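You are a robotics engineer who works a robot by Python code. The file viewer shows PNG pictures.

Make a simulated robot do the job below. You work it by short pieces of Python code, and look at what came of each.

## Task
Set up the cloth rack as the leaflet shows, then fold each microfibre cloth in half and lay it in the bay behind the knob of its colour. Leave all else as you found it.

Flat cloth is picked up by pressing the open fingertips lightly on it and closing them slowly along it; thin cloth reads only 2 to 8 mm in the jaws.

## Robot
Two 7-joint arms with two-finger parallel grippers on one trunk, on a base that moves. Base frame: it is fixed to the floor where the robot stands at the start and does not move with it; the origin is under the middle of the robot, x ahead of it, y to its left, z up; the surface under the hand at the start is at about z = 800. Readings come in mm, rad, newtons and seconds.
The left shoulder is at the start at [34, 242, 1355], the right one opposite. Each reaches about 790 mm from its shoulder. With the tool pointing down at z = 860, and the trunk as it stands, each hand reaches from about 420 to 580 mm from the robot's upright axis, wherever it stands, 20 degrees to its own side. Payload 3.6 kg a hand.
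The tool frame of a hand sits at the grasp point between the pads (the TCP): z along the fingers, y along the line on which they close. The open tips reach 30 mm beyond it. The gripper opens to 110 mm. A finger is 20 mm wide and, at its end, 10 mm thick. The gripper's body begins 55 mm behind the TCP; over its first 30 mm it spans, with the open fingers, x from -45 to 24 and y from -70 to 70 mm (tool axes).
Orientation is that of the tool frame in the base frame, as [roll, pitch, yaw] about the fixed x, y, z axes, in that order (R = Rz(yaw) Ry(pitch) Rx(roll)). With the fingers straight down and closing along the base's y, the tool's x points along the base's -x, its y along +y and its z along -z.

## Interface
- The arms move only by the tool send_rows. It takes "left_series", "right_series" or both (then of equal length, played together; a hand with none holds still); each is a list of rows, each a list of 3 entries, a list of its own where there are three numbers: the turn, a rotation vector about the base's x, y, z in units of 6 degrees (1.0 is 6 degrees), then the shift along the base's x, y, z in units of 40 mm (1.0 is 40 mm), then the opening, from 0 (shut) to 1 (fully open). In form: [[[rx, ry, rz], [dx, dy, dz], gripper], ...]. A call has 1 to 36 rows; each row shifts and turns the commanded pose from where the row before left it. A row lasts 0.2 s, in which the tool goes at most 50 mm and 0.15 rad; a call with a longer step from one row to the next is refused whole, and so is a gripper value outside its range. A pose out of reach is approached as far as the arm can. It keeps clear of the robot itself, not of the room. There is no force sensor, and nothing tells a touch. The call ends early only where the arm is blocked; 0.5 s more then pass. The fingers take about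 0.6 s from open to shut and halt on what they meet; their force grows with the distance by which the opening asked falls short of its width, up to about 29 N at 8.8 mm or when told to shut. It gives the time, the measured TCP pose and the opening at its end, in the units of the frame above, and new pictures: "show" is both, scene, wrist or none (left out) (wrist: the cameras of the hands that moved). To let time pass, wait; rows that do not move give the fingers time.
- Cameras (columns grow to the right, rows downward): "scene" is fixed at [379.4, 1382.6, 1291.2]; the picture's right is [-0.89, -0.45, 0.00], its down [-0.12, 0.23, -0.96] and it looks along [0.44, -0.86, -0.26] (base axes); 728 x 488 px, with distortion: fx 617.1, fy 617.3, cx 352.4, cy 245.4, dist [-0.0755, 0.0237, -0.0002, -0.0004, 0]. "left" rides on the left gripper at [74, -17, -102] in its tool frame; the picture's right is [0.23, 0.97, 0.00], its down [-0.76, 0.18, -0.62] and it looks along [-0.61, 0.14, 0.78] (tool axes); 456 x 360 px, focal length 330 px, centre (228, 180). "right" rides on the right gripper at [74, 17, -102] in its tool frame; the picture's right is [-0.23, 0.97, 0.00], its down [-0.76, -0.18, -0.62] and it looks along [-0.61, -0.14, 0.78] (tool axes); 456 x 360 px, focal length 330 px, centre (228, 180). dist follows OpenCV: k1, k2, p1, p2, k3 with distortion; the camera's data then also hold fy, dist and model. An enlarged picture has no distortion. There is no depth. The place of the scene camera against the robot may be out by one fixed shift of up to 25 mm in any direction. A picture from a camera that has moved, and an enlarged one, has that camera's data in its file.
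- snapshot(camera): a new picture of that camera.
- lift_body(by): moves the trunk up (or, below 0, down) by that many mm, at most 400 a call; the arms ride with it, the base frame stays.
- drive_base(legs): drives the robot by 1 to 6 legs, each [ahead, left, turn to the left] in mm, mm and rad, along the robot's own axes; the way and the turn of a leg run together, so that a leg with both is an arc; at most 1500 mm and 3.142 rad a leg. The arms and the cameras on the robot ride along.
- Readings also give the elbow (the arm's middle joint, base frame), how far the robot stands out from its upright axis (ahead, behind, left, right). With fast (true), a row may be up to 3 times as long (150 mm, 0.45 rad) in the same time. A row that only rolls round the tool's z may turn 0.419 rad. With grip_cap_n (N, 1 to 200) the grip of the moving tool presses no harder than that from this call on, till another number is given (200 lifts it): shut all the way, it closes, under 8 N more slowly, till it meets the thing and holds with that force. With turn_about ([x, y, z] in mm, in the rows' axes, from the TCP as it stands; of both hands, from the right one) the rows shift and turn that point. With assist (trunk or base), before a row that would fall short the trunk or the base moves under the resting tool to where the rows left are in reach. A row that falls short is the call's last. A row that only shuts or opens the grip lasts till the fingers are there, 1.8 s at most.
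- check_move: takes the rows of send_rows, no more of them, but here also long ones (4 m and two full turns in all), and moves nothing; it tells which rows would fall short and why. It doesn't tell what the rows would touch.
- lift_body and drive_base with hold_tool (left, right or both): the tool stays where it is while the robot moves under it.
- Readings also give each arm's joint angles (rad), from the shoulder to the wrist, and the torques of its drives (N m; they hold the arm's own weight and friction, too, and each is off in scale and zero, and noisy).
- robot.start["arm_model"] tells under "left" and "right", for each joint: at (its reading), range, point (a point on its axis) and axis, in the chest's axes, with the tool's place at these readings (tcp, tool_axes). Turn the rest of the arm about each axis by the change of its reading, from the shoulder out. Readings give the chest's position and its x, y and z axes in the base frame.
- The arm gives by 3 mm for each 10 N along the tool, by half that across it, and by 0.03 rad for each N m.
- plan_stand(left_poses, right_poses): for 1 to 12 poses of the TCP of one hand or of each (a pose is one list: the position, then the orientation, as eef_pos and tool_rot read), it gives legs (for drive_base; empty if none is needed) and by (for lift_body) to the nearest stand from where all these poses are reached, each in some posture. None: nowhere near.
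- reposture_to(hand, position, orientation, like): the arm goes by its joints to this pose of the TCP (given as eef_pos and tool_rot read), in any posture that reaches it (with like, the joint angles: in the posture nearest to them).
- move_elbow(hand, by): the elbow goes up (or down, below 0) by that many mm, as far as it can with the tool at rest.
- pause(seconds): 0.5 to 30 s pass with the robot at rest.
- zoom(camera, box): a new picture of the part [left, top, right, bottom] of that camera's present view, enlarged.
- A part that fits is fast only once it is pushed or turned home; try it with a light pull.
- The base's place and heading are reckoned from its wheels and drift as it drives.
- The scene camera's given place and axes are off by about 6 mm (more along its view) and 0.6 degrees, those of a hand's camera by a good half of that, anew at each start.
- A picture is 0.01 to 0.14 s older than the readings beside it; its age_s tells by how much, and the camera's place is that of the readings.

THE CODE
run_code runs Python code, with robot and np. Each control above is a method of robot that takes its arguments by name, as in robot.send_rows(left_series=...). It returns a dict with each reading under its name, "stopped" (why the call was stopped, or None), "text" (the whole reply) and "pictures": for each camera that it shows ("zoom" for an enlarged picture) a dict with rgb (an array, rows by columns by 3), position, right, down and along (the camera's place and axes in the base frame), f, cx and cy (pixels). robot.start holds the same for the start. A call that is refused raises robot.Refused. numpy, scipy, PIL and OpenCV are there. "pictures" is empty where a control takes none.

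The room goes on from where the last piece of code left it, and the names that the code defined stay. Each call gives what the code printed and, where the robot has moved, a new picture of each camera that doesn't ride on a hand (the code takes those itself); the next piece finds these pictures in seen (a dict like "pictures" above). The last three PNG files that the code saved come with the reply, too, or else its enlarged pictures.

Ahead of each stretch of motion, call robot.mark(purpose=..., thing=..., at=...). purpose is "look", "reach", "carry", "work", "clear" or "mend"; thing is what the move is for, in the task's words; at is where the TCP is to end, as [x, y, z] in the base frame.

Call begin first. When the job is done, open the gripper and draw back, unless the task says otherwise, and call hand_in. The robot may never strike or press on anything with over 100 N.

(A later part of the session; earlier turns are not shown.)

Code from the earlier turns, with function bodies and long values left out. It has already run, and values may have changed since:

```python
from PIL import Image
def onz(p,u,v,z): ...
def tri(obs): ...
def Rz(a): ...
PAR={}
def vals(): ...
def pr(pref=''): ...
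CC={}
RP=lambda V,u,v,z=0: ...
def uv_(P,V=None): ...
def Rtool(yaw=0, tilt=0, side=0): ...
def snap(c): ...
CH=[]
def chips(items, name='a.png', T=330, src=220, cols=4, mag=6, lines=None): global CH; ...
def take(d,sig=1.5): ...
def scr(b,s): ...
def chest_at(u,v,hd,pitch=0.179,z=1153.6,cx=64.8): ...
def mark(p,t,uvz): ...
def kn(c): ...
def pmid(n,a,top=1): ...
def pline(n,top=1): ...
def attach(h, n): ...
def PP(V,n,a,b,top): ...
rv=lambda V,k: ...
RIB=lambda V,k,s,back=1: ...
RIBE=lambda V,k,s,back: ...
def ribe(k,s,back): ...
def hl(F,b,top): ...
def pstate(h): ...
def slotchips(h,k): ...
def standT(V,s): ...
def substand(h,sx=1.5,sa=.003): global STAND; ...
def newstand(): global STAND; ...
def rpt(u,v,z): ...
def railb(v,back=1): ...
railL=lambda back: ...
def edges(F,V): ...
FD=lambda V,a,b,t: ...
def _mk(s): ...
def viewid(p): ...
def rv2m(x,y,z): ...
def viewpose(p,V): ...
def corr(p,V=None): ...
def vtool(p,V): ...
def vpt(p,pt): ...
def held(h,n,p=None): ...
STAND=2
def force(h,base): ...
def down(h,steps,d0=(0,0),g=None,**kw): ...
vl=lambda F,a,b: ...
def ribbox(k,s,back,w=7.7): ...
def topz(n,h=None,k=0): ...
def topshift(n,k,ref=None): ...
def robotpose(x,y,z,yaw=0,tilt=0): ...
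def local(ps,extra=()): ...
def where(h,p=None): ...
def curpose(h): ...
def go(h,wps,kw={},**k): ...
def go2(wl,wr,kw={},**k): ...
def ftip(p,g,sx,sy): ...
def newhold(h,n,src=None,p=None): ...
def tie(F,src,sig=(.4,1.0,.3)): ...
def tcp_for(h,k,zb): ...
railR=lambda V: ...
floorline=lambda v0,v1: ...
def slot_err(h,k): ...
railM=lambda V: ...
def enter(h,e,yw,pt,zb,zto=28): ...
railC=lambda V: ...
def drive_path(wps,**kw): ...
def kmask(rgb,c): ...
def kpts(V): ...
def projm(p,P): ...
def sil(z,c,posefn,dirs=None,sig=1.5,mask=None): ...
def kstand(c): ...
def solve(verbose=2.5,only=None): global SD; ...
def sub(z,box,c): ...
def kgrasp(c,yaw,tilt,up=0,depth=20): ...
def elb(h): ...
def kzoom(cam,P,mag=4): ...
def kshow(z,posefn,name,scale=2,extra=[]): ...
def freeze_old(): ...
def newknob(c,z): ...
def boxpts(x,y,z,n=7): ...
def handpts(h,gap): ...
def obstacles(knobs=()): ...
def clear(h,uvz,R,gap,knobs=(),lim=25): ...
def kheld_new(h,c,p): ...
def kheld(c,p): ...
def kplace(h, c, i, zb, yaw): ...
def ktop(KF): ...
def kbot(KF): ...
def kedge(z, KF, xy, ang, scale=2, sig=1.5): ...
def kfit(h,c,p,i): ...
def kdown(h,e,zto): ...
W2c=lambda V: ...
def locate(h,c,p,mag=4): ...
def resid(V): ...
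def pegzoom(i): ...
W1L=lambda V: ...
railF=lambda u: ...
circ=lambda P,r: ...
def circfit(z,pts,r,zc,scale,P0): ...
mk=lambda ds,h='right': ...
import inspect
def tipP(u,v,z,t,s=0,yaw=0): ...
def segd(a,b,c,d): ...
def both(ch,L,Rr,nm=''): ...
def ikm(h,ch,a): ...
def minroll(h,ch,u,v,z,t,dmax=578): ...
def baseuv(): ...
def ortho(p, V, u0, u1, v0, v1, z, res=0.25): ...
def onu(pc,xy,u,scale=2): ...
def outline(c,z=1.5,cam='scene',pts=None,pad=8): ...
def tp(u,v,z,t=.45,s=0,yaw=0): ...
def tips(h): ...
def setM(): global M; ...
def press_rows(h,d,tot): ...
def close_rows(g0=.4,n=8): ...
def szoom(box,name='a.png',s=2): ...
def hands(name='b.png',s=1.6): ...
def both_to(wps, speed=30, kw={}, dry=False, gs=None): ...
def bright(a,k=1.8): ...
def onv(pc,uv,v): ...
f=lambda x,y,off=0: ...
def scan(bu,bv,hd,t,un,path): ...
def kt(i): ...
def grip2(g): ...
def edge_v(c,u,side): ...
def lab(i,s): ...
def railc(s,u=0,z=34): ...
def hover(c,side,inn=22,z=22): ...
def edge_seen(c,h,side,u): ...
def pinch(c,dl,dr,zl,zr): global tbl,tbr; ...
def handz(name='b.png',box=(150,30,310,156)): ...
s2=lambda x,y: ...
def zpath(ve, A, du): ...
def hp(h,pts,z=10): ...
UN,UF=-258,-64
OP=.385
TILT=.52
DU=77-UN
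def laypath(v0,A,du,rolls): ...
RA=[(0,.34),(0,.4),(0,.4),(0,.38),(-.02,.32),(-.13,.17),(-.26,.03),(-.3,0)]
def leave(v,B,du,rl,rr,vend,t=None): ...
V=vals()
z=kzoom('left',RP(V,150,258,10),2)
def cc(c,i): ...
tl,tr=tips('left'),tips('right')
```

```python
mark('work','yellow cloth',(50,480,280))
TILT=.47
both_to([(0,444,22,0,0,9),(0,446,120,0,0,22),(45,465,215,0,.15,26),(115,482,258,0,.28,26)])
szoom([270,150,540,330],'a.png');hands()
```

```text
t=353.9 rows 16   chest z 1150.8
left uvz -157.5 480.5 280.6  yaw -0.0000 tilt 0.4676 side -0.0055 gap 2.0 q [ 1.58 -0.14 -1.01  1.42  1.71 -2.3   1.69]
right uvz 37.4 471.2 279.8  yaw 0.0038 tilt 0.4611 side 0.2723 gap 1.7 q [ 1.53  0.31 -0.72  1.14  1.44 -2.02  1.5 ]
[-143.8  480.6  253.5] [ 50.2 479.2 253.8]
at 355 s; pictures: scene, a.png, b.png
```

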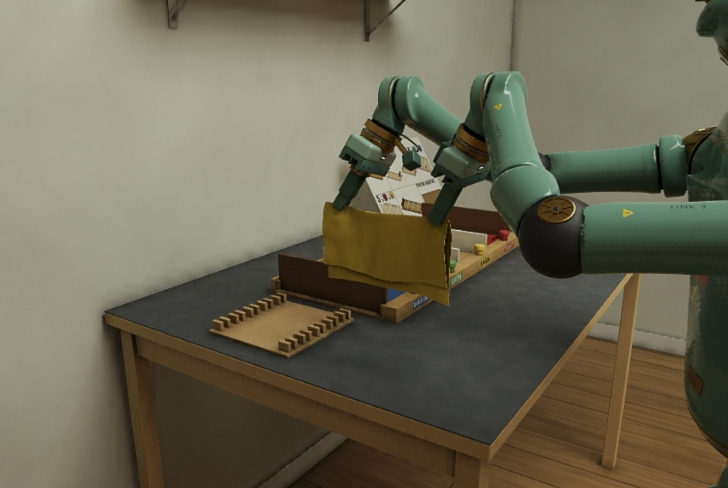

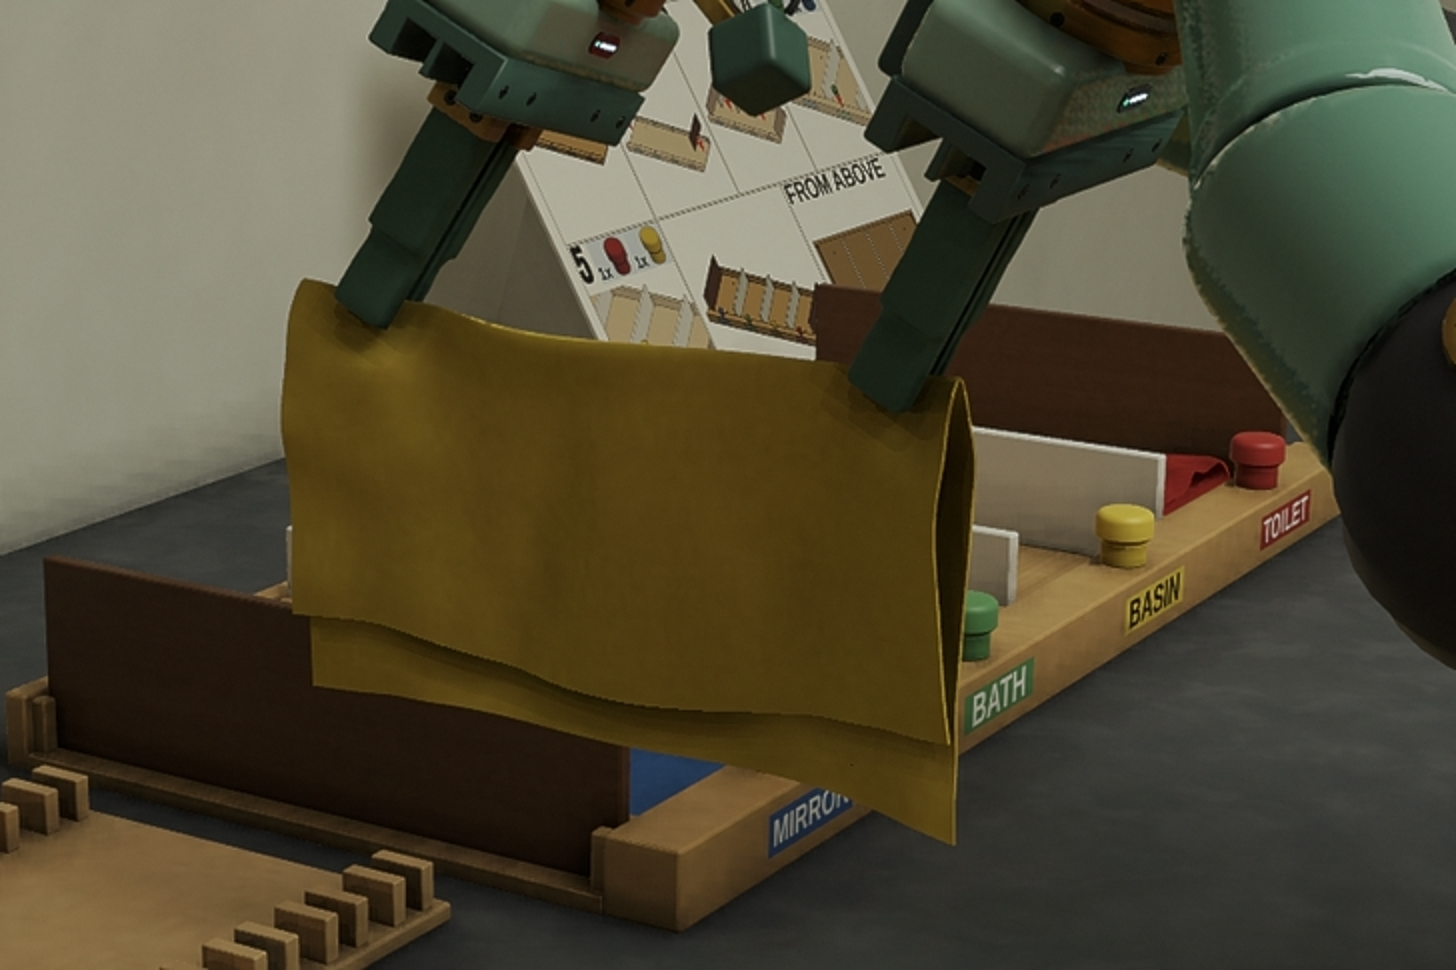

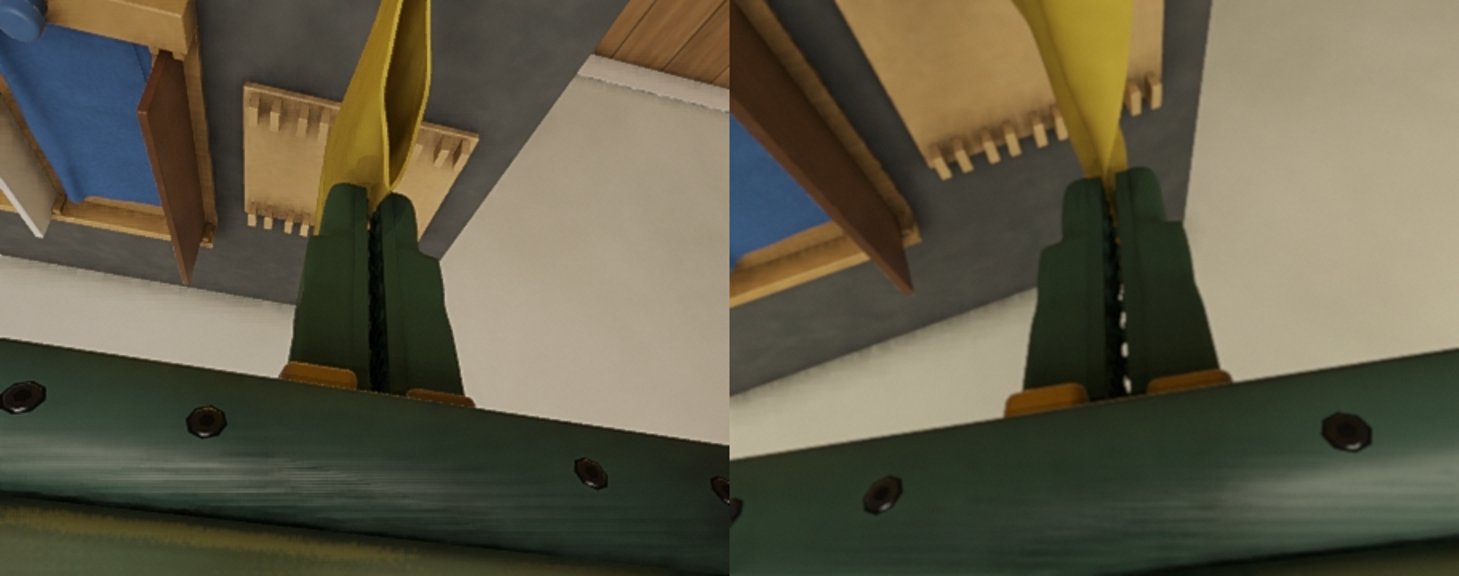

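```python
mark('carry','yellow cloth',(214,-35,280))
r=drive_path([(-513,-146,.405)]);print(baseuv(),tips('left'),tips('right'));setM()
freeze_old()
chips([('left','rib3+',ribe(3,1,1)),('left','rib2-',ribe(2,-1,1)),('left','rib1-',ribe(1,-1,1)),('left','rib4+',ribe(4,1,1)),('left','rib0-',ribe(0,-1,1)),('right','rib3+',ribe(3,1,1)),('right','rib1-',ribe(1,-1,1)),('right','rib2+',ribe(2,1,1))],'a.png',T=330,src=300,mag=4)
hands()
```

```text
[[ -42.29 -537.51   -0.01]] goal 260.22816904853676 -121.85650302462723 0.2991258075748193
t 358.5 stopped None
left [802.4, -65.1, 1078.9] [-3.135, 0.466, 3.03] gap 2.0 q [1.576, -0.14, -1.005, 1.414, 1.703, -2.297, 1.686] elbow [579.5, 158.0, 1108.6]
right [992.9, -94.3, 1081.0] [2.871, 0.461, 3.037] gap 1.7 q [1.534, 0.311, -0.726, 1.14, 1.442, -2.014, 1.504] elbow [724.2, -312.2, 1101.7]
base [264.0, -121.3, 0.304] chest [324.0, -101.9, 1150.9] [0.9393, 0.2908, -0.1819] out [733.0, 315.0, 302.0, 396.0] [-264.0, 499.0]
[]
[-509.31 -145.05    0.41] [ 33.7 -31.4 254. ] [225.9 -32.5 254.5]
at 359 s; pictures: scene, a.png, b.png
```

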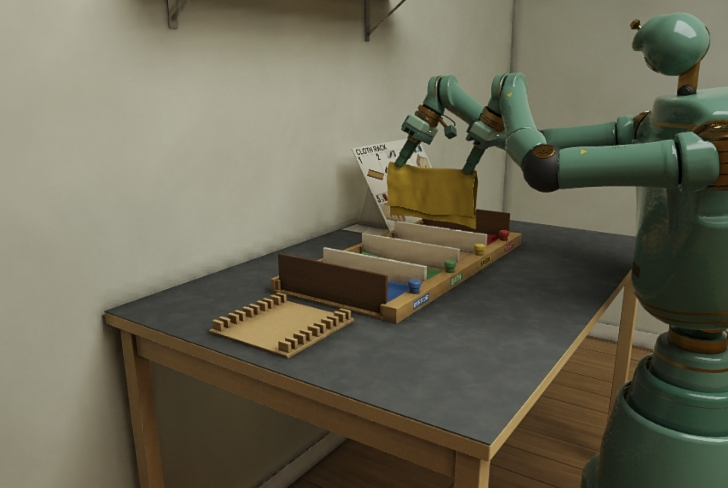

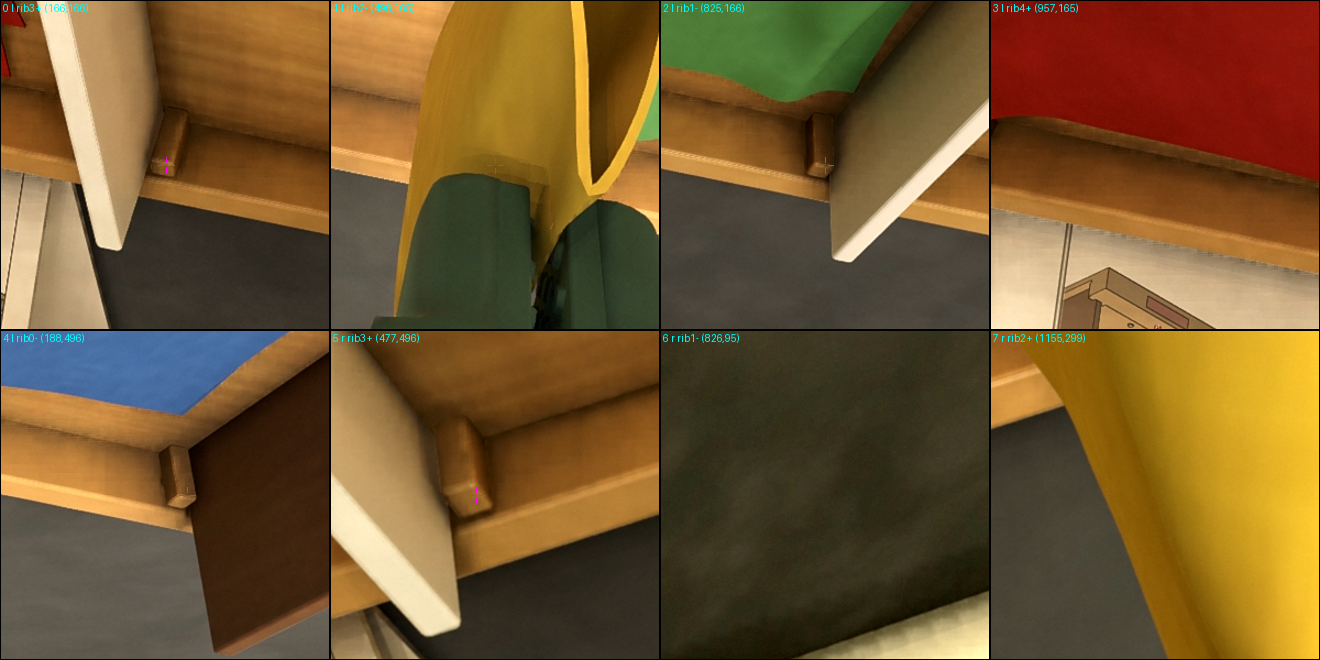

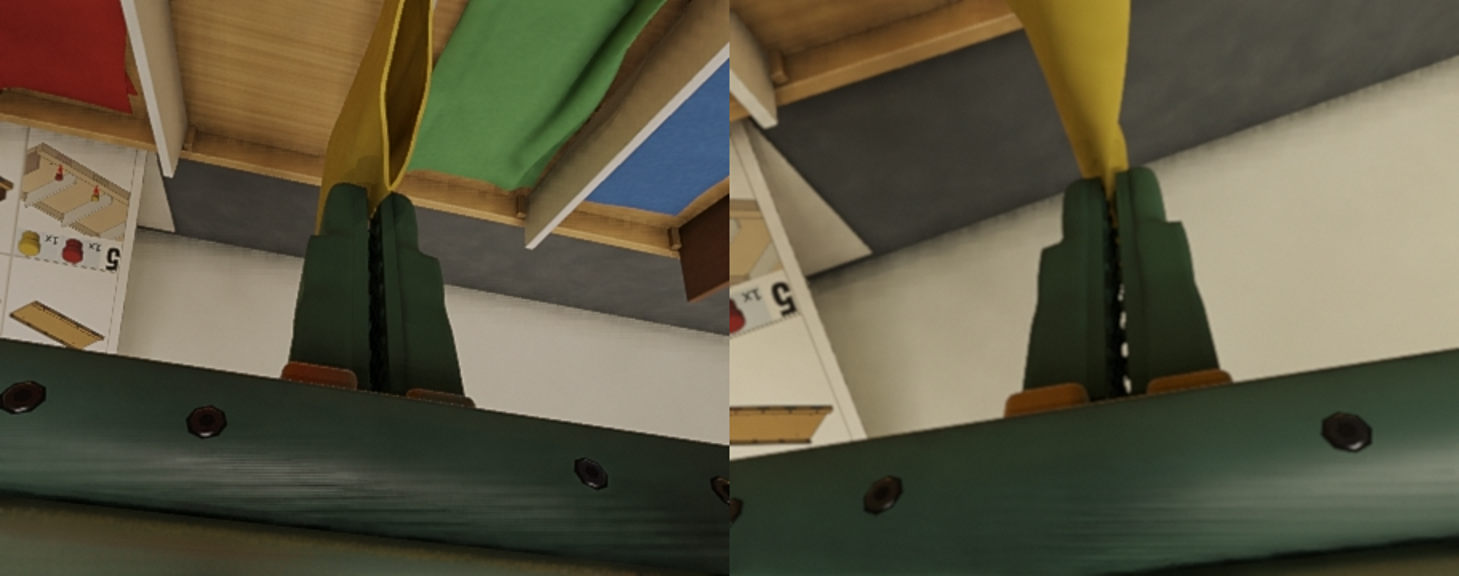

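```python
take({0:(165,161),2:(821,163),4:(182,495),5:(468,488)},sig=3)
solve(9,only=local([CH[0]['z'],CH[5]['z']]));pr('s%d_'%STAND);print(baseuv());setM()
TILT=.52;DU=81-UN
lp=laypath(-23,1,DU,RA);lp[0]=(lp[0][0],lp[0][1],205,*lp[0][3:]);both_to(lp,dry=True)
mark('carry','yellow cloth',(260,-128,55))
both_to(lp)
szoom([360,170,540,290],'a.png');hands()
```

```text
rms 0.373
s13_x=-1.3±0.9; s13_y=-1.5±3.6; s13_a=-0.01905±0.0038
[-507.48 -148.46    0.41]
19 every row is in reach
t=364.3 rows 19   chest z 1150.9
left uvz 64.5 -120.8 53.4  yaw 0.0008 tilt 0.5210 side -0.3005 gap 2.0 q [ 1.16 -0.26 -1.15  1.05  1.05 -1.32  1.02]
right uvz 259.9 -129.0 53.5  yaw -0.0004 tilt 0.5227 side 0.0086 gap 1.7 q [ 1.2   0.38 -0.82  0.99  0.95 -1.54  1.27]
[  78.8 -129.6   28.5] [ 274.9 -128.7   27.5]
at 364 s; pictures: scene, a.png, b.png
```

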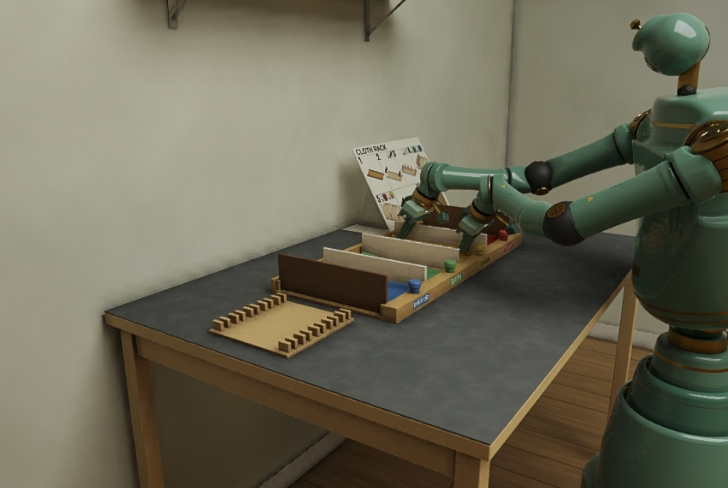

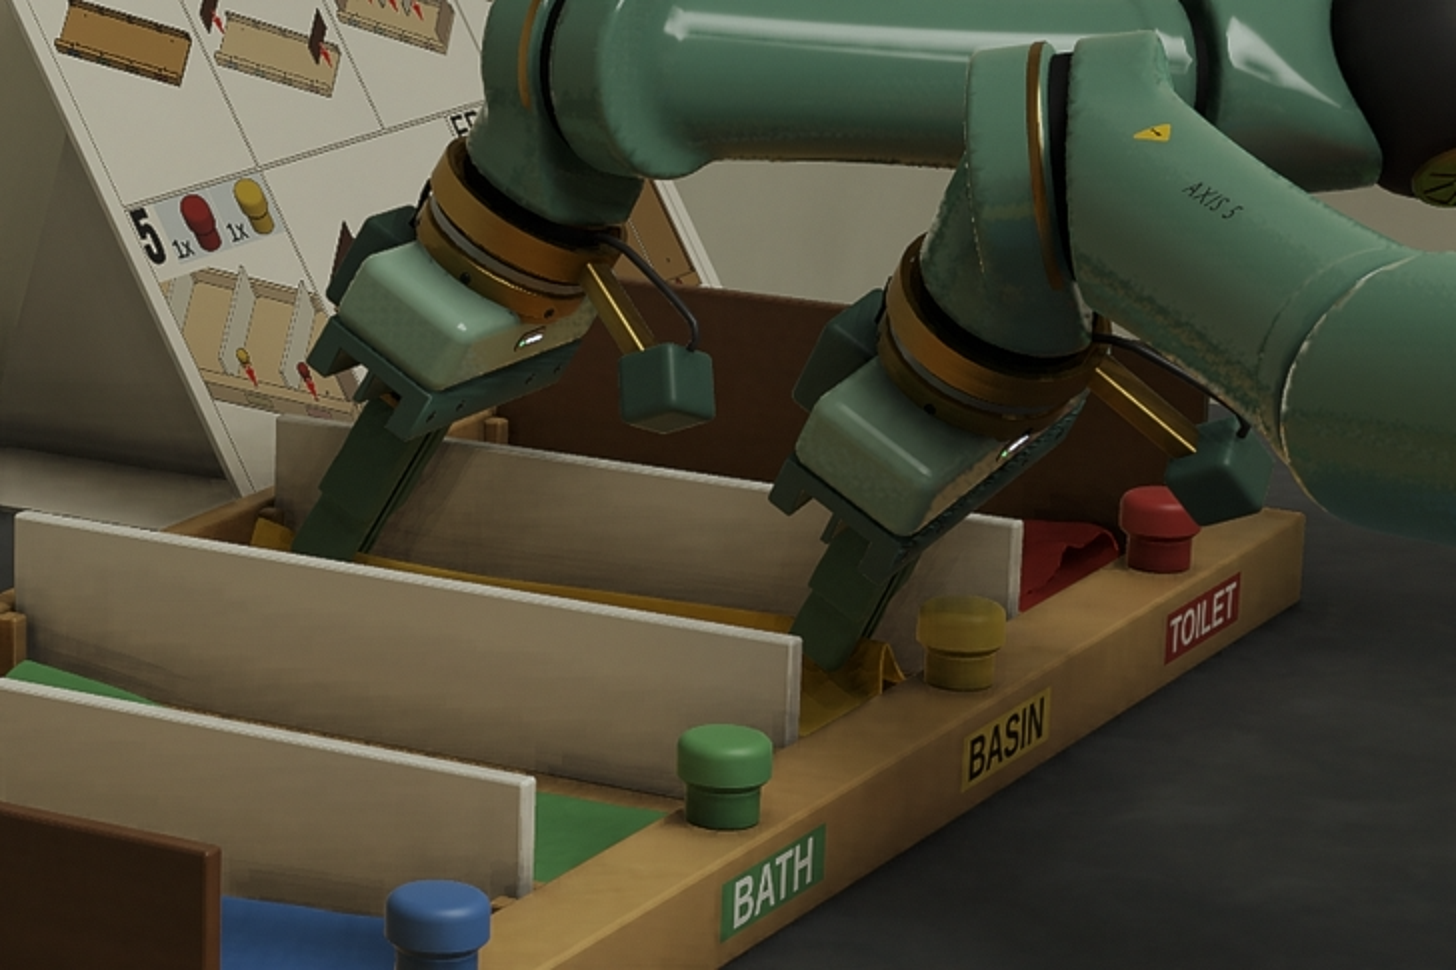

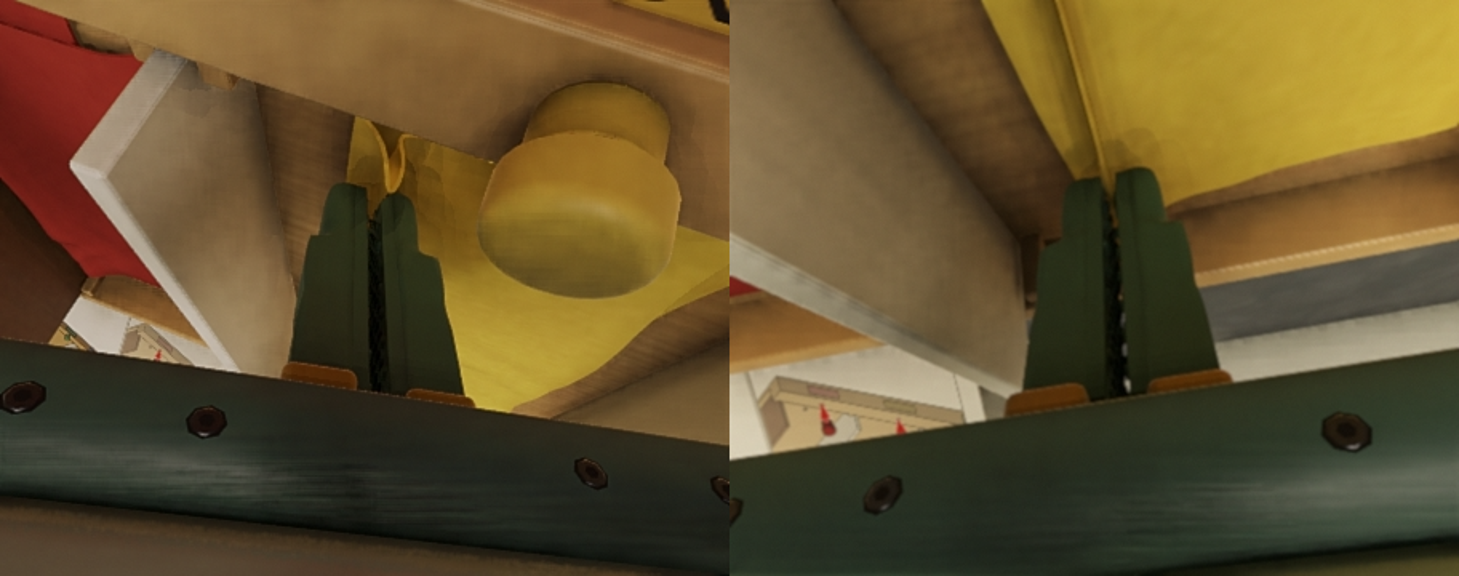

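```python
mark('clear','yellow cloth',(150,-80,185))
v=-128;t=TILT
grip2(.1)
wl=[(*tp(UN+DU,v-11,30,t,-.3),.1,7),(*tp(UN+DU-5,v-9,62,t,-.27),.12,16),(*tp(35,-112,125,.5,-.1),.2),(*tp(-30,-80,160,.47),.26)]
wr=[(*tp(UF+DU,v-11,30,t,-.04),.1,7),(*tp(UF+DU-5,v-9,62,t,-.04),.12,16),(*tp(229,-112,125,.5,0),.2),(*tp(164,-80,160,.47),.26)]
go2(wl,wr,speed=34)
V=vals();hands('b.png')
z=kzoom('left',RP(V,130,-86,10),1.7);Image.fromarray(bright(z['rgb'],1.5)).resize((912,720),Image.BICUBIC).save('c.png')
Image.fromarray(bright(ortho(snap('left'),V,30,335,-350,180,12,res=.4),1.6)).save('a.png')
```

```text
t=365.3 rows 1   chest z 1150.9
left uvz 64.2 -121.2 53.7  yaw 0.0008 tilt 0.5204 side -0.3007 gap 11.2 q [ 1.16 -0.26 -1.15  1.05  1.05 -1.32  1.02]
right uvz 260.3 -129.2 53.1  yaw -0.0003 tilt 0.5220 side 0.0088 gap 11.0 q [ 1.2   0.38 -0.82  0.99  0.95 -1.54  1.26]
t=369.0 rows 11   chest z 1151.1
left uvz -42.0 -78.6 187.0  yaw 0.0023 tilt 0.4696 side -0.0014 gap 29.0 q [ 1.33 -0.13 -1.16  1.7   1.57 -2.34  1.92]
right uvz 150.3 -81.0 186.0  yaw 0.0018 tilt 0.4726 side -0.0108 gap 28.1 q [ 1.26  0.37 -0.76  1.52  1.47 -2.43  1.96]
at 369 s; pictures: scene, b.png, c.png, a.png
```

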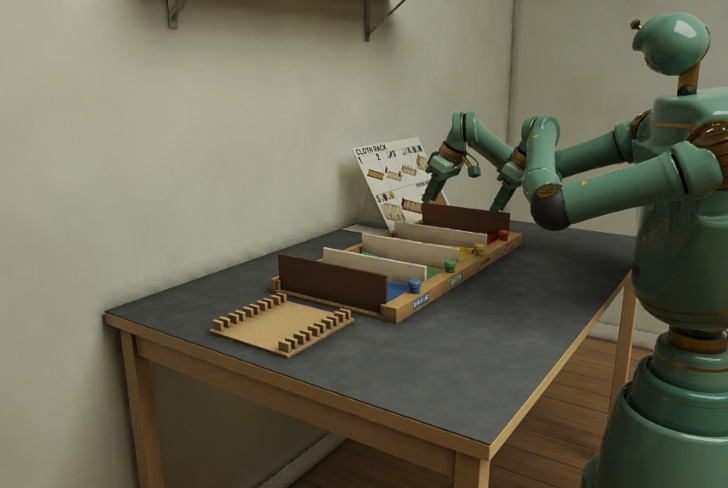

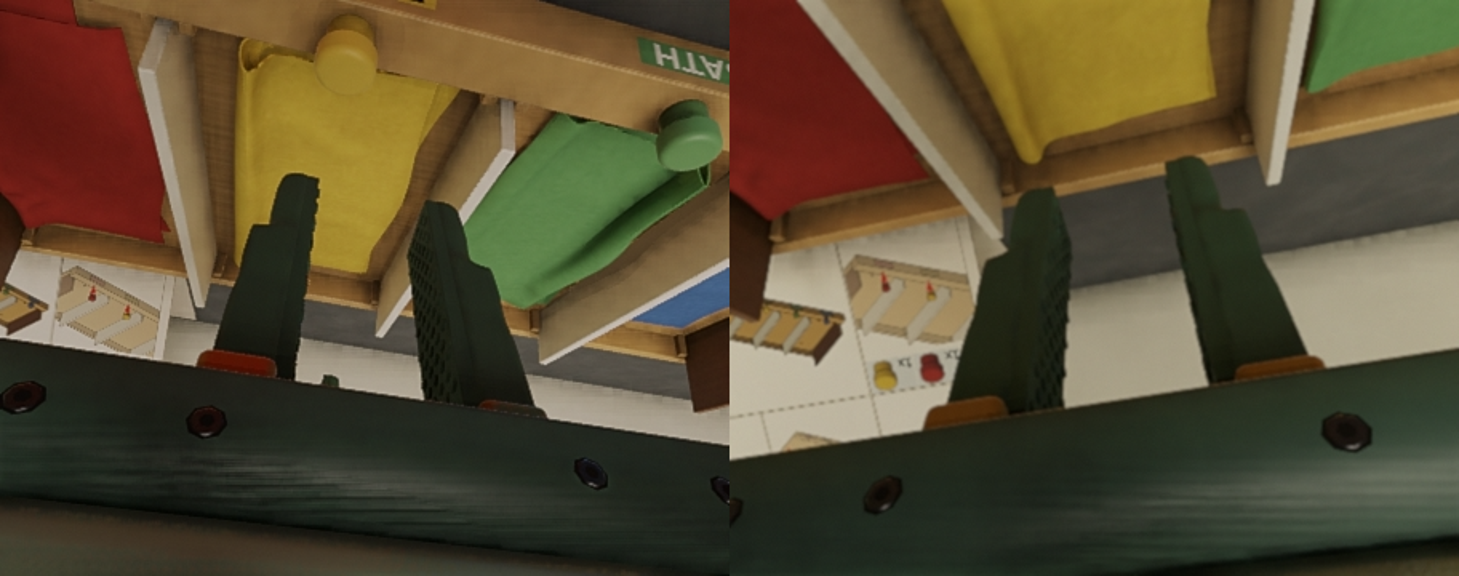

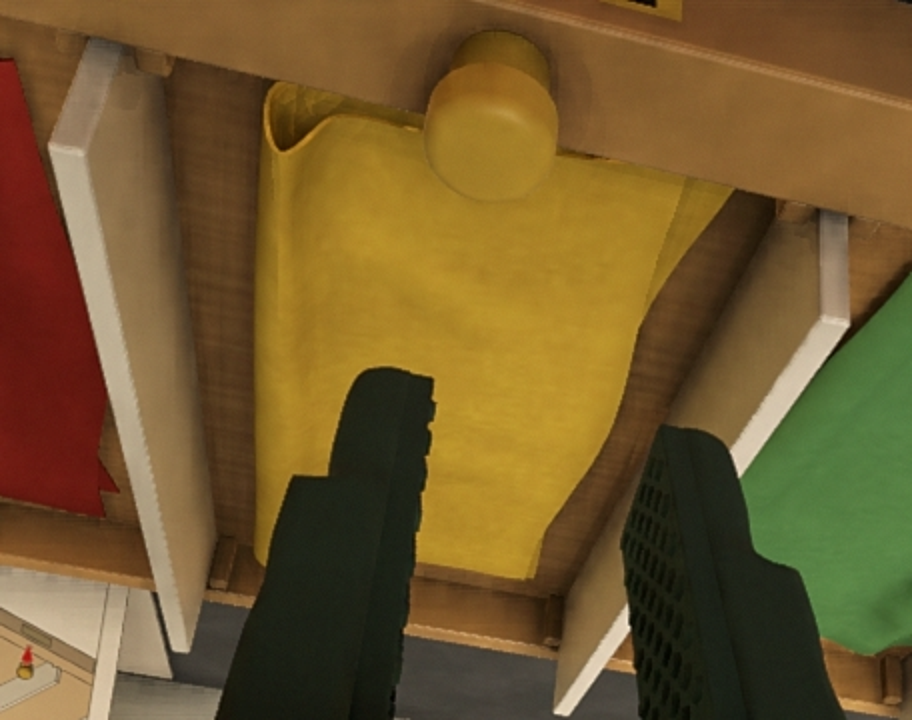

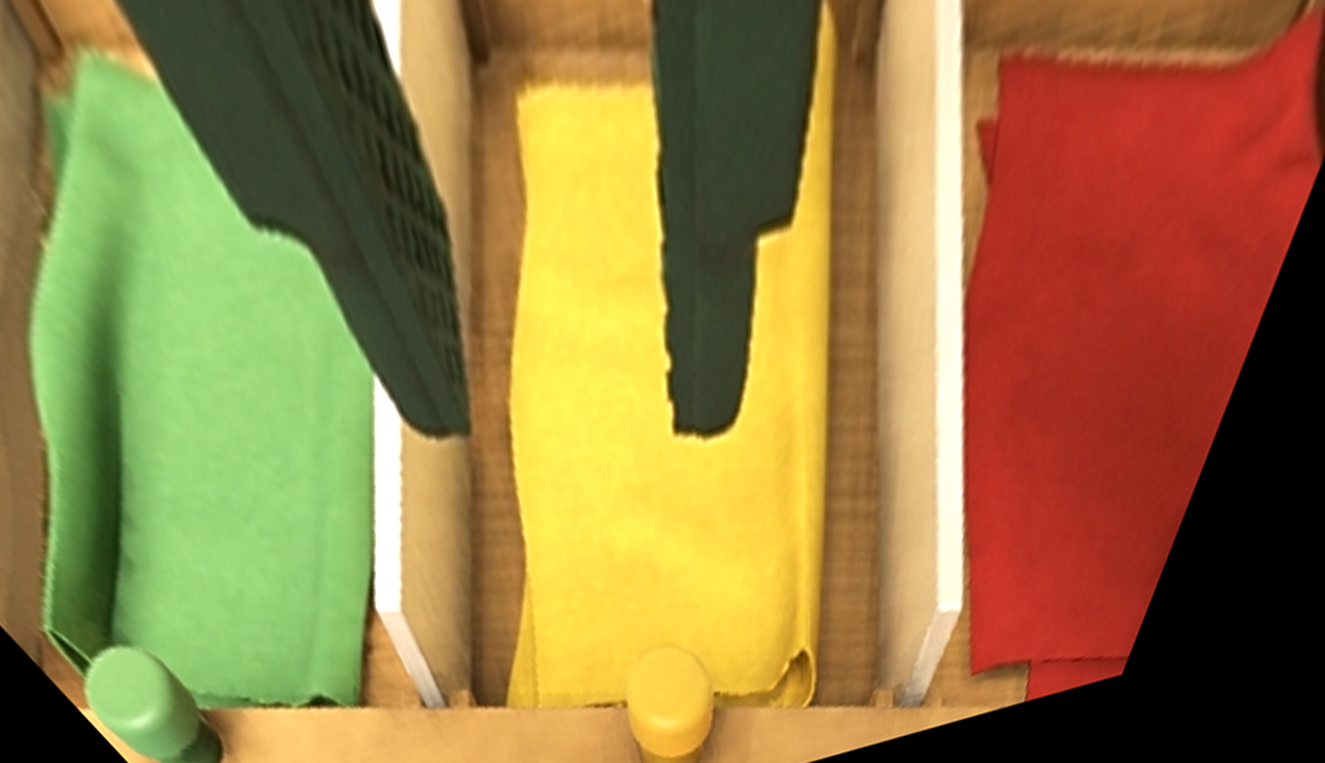

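```python
mark('mend','green cloth',(260,30,42))
r=drive_path([(-509,-38,.405)]);print(baseuv(),tips('left'),tips('right'));setM()
freeze_old()
chips([('left','rib3+',ribe(3,1,1)),('left','rib2-',ribe(2,-1,1)),('left','rib1-',ribe(1,-1,1)),('left','rib0-',ribe(0,-1,1)),('left','lab1-',lab(1,-1)),('left','lab1+',lab(1,1)),('right','rib2-',ribe(2,-1,1)),('right','rib1-',ribe(1,-1,1))],'a.png',T=330,src=300,mag=4)
hands();V=vals()
z1=kzoom('left',RP(V,70,35,15),5);z2=kzoom('right',RP(V,300,30,15),4)
Image.fromarray(bright(np.hstack([z1['rgb'],z2['rgb']]),1.6)).resize((1460,576),Image.BICUBIC).save('c.png')
```

```text
[[ 42.67 101.59  -0.01]] goal 274.7763227795607 -11.353487535393231 0.2935629350734357
t 370.8 stopped None
left [746.2, 1.8, 985.1] [-3.141, 0.469, 3.019] gap 29.0 q [1.332, -0.131, -1.162, 1.696, 1.576, -2.342, 1.925] elbow [578.6, 259.9, 1034.6]
right [936.8, -23.8, 988.2] [-3.131, 0.473, 3.022] gap 28.1 q [1.262, 0.367, -0.761, 1.525, 1.468, -2.433, 1.957] elbow [710.0, -228.8, 1026.4]
base [273.1, -10.5, 0.291] chest [335.1, 6.3, 1151.8] [0.9426, 0.2804, -0.1815] out [662.0, 318.0, 301.0, 412.0] [-265.0, 499.0]
[]
[-510.76  -37.34    0.4 ] [-28.5  27.5 159.2] [164.3  21.2 160.7]
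at 371 s; pictures: scene, a.png, b.png, c.png
```

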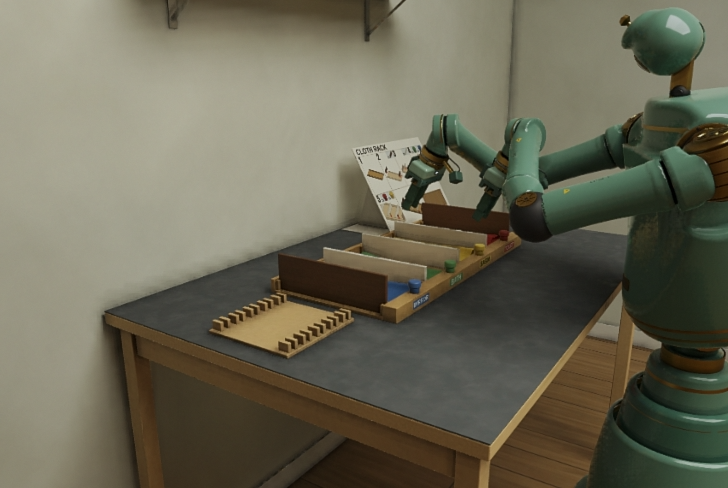

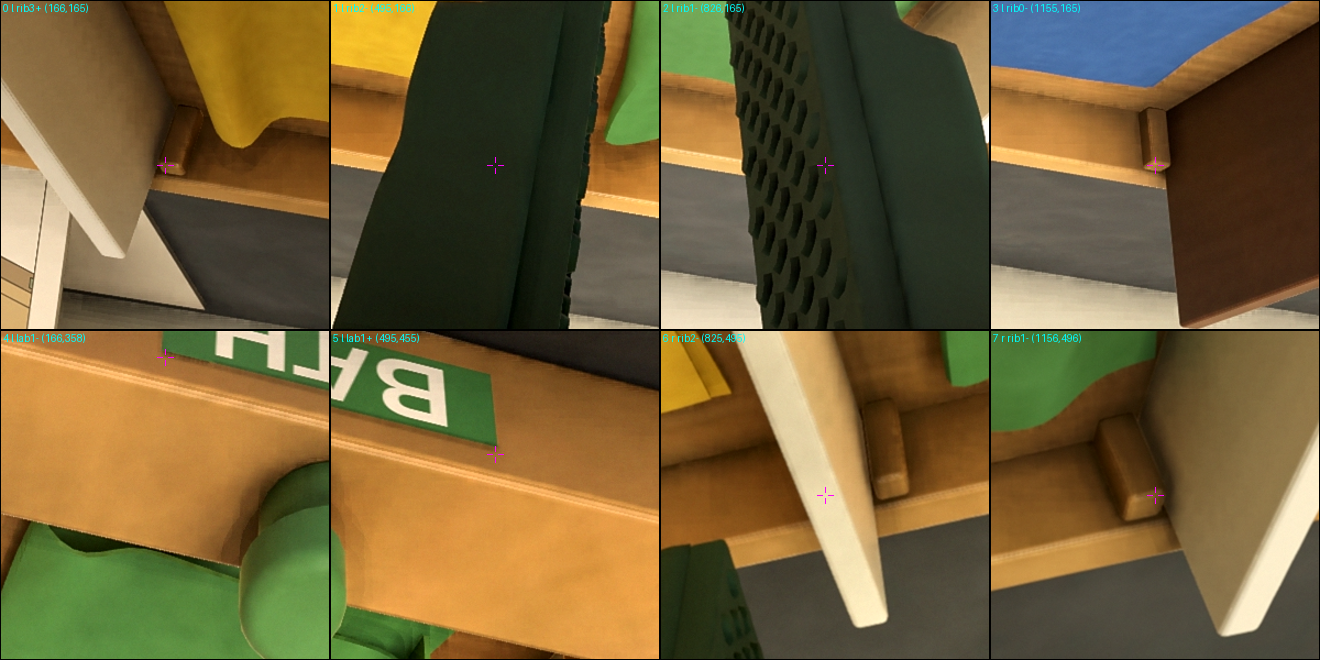

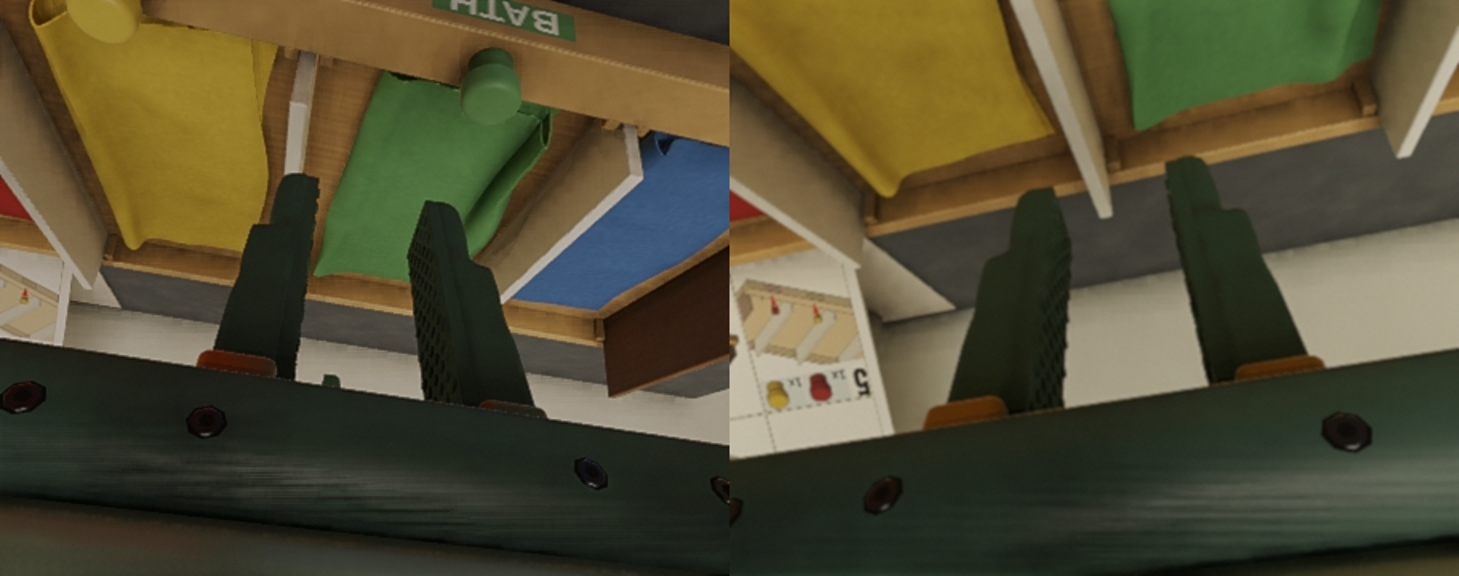

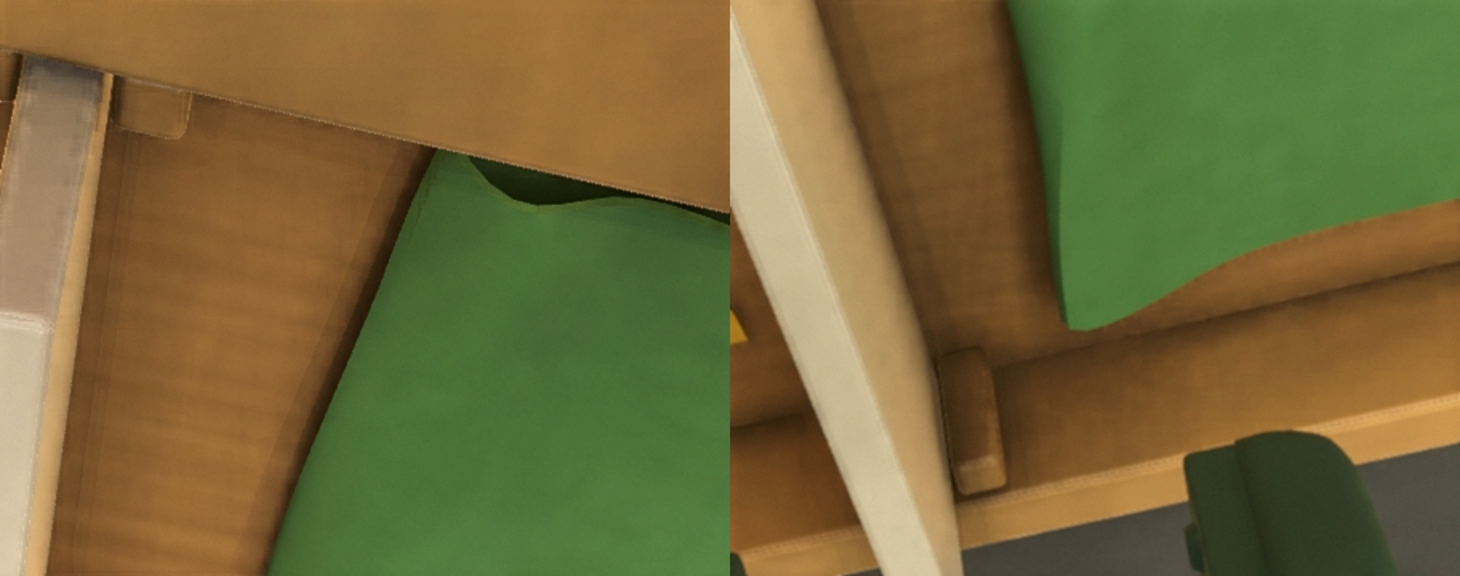

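```python
take({0:(173,163),3:(1157,160),4:(162,351),5:(498,447),7:(1141,494)},sig=3)
solve(9,only=local([CH[0]['z'],CH[7]['z']]));pr('s%d_'%STAND)
pl0,pr0=corr(snap('left')),corr(snap('right'))
mark('mend','green cloth',(245,137,45))
r=drive_path([(-509,52,.405)]);print(baseuv(),tips('left'),tips('right'));setM()
freeze_old()
chips([('left','rib2+',ribe(2,1,1)),('left','rib1-',ribe(1,-1,1)),('left','rib0-',ribe(0,-1,1)),('left','lab1+',lab(1,1)),('left','lab0-',lab(0,-1)),('right','rib2+',ribe(2,1,1)),('right','rib1-',ribe(1,-1,1)),('right','rib0-',ribe(0,-1,1))],'a.png',T=330,src=300,mag=4)
hands();V=vals()
z1=kzoom('left',RP(V,75,135,20),5);z2=kzoom('right',RP(V,270,135,20),3)
Image.fromarray(bright(np.hstack([z1['rgb'],z2['rgb']]),1.6)).resize((1460,576),Image.BICUBIC).save('c.png')
```

```text
rms 0.718
s14_x=1.4±1.0; s14_y=0.8968±1.9; s14_a=-0.02089±0.0025
[[35.37 79.18  0.  ]] goal 284.0718960183922 75.52080518910236 0.2954003634144346
t 372.2 stopped None
left [759.1, 90.7, 984.7] [-3.14, 0.468, 3.023] gap 29.0 q [1.332, -0.131, -1.162, 1.696, 1.576, -2.342, 1.925] elbow [586.9, 348.4, 1032.5]
right [948.8, 65.7, 986.6] [-3.129, 0.472, 3.026] gap 28.1 q [1.262, 0.367, -0.761, 1.525, 1.468, -2.433, 1.957] elbow [723.6, -142.6, 1023.9]
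base [286.4, 76.5, 0.296] chest [348.6, 95.2, 1151.2] [0.9414, 0.2839, -0.1819] out [662.0, 316.0, 302.0, 411.0] [-265.0, 499.0]
[]
[-506.79   53.23    0.41] [-24.9 118.4 159.9] [167.3 114.  161.1]
at 372 s; pictures: scene, a.png, b.png, c.png
```

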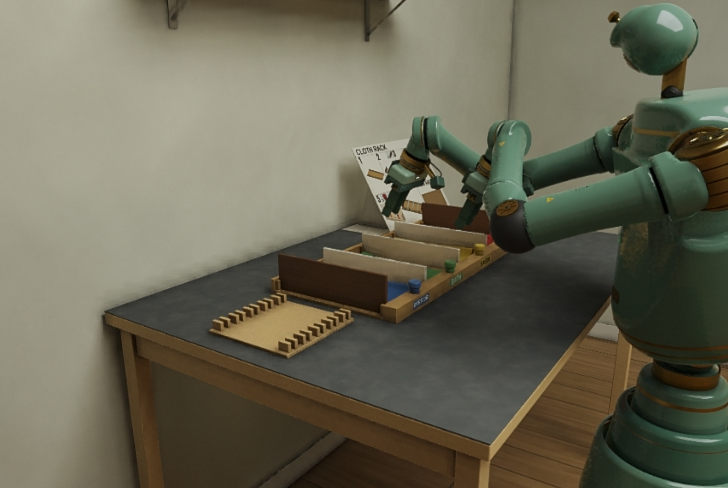

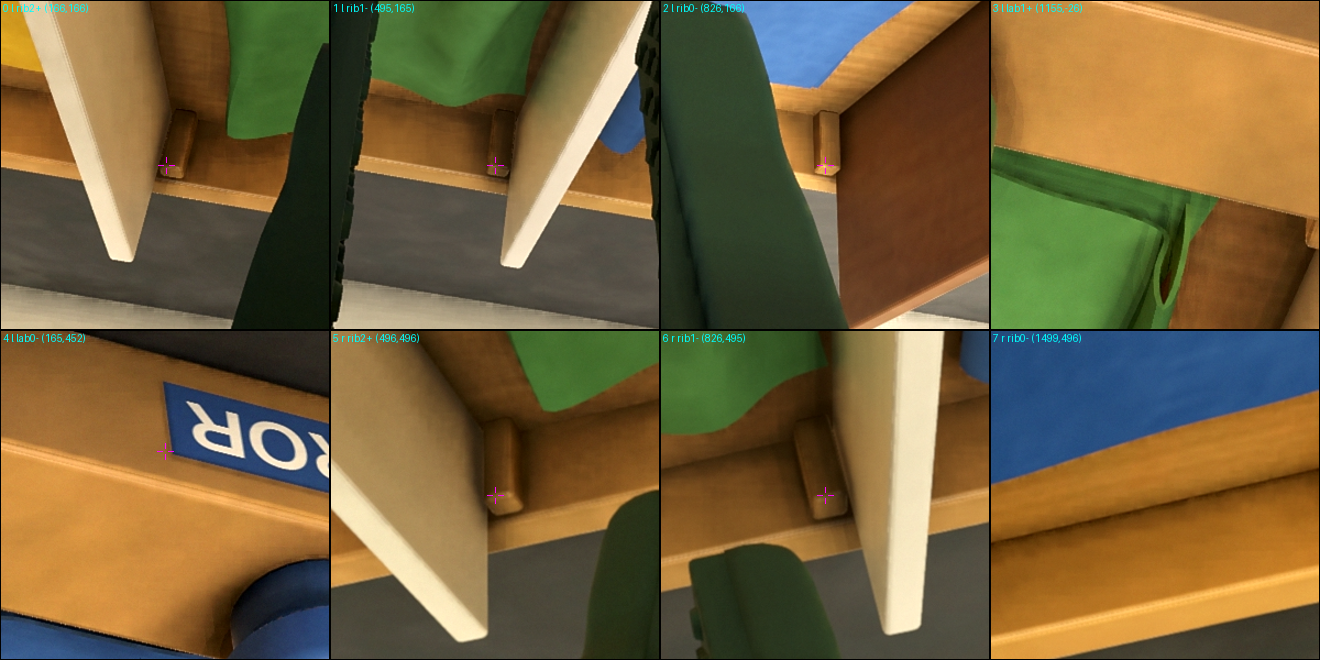

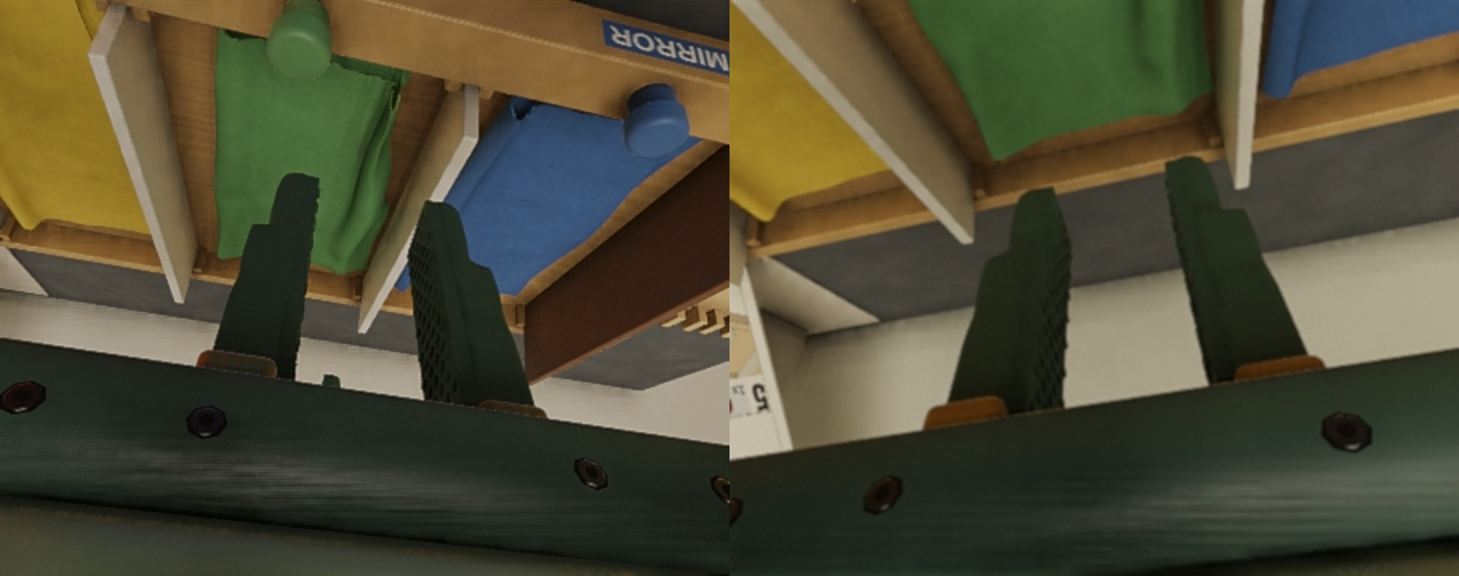

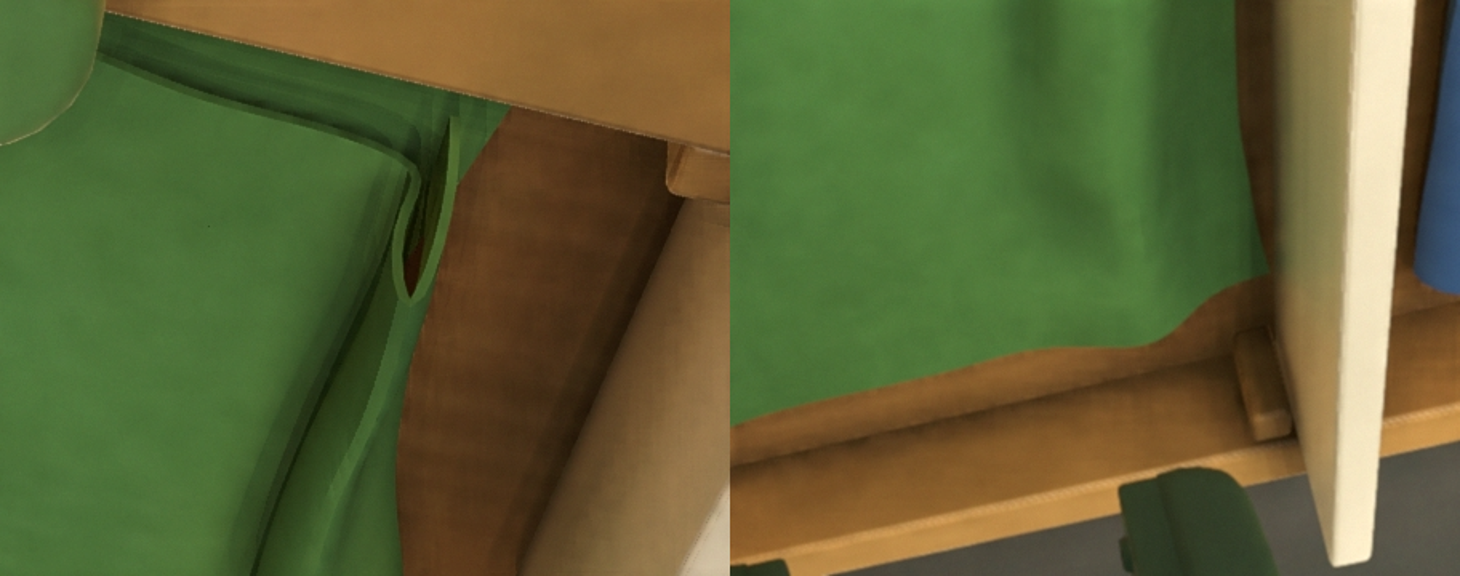

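```python
take({0:(173,165),1:(498,165),2:(827,163),4:(171,453),5:(505,493),6:(828,495)},sig=3)
solve(9,only=local([CH[0]['z'],CH[5]['z']]));pr('s%d_'%STAND);setM();V=vals()
c1,c2=corr(z1),corr(z2);f=lambda x,y,o=0:((x-o+.5)/1.6-.5,(y+.5)/1.6-.5)
for nm,c,xy,zz in(('apex',c1,f(411,302),31),('apex2',c1,f(350,480),28),('foot',c1,f(412,165),12),('hem',c1,f(453,117),11),('far apex',c2,f(1145,345,730),20),('far apex 2',c2,f(1125,130,730),22),('far apex 3',c2,f(1120,10,730),24),('far foot',c2,f(1035,350,730),12),('foot2',c2,f(1000,100,730),12),('far hem',c2,f(1268,272,730),10),('hem2',c2,f(1237,80,730),10)):
    print(nm,uv_(onz(c,*xy,V['zt']+zz)).round())
# apex height at the far end from two views
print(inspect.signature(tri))
for (a,b) in(((1328,82),(1172,114)),):
    P=tri([(pr0,(a[0]/1.6-456,a[1]/1.6)),(corr(snap('right')),(b[0]/1.6-456,b[1]/1.6))]) if False else None
ch=chest_at(*baseuv())
for h,u,v,t,s,g in(('left',80,134,.5,0,26),('right',255,139,.5,.2,28),('right',255,139,.5,.12,28)):
    R=Rtool(0,t,s);tcp=np.array([u,v,16])-30*(Rz(-PAR['R_a'][0])@R)[:,2];q,e,d,pts,P=ikm(h,ch,(u,v,16,t,s))
    print(h,s,'d%.0f e%.1f q2 %.2f'%(d,e,q[1]),clear(h,tcp,R,g,knobs=(0,1),lim=20))
```

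```text
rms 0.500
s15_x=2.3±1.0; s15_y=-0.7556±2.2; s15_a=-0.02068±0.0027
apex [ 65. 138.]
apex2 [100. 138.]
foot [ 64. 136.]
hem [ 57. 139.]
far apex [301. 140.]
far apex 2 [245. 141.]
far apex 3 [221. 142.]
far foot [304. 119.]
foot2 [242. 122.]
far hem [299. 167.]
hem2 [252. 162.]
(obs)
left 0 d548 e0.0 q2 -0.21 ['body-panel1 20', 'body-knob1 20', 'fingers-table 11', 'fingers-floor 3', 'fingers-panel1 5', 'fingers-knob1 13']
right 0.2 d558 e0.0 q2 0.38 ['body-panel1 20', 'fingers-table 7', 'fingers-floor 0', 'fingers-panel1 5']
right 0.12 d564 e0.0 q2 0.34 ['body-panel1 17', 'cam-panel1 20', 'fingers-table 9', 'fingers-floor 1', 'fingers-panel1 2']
at 372 s; pictures: none, as the robot has not moved
```

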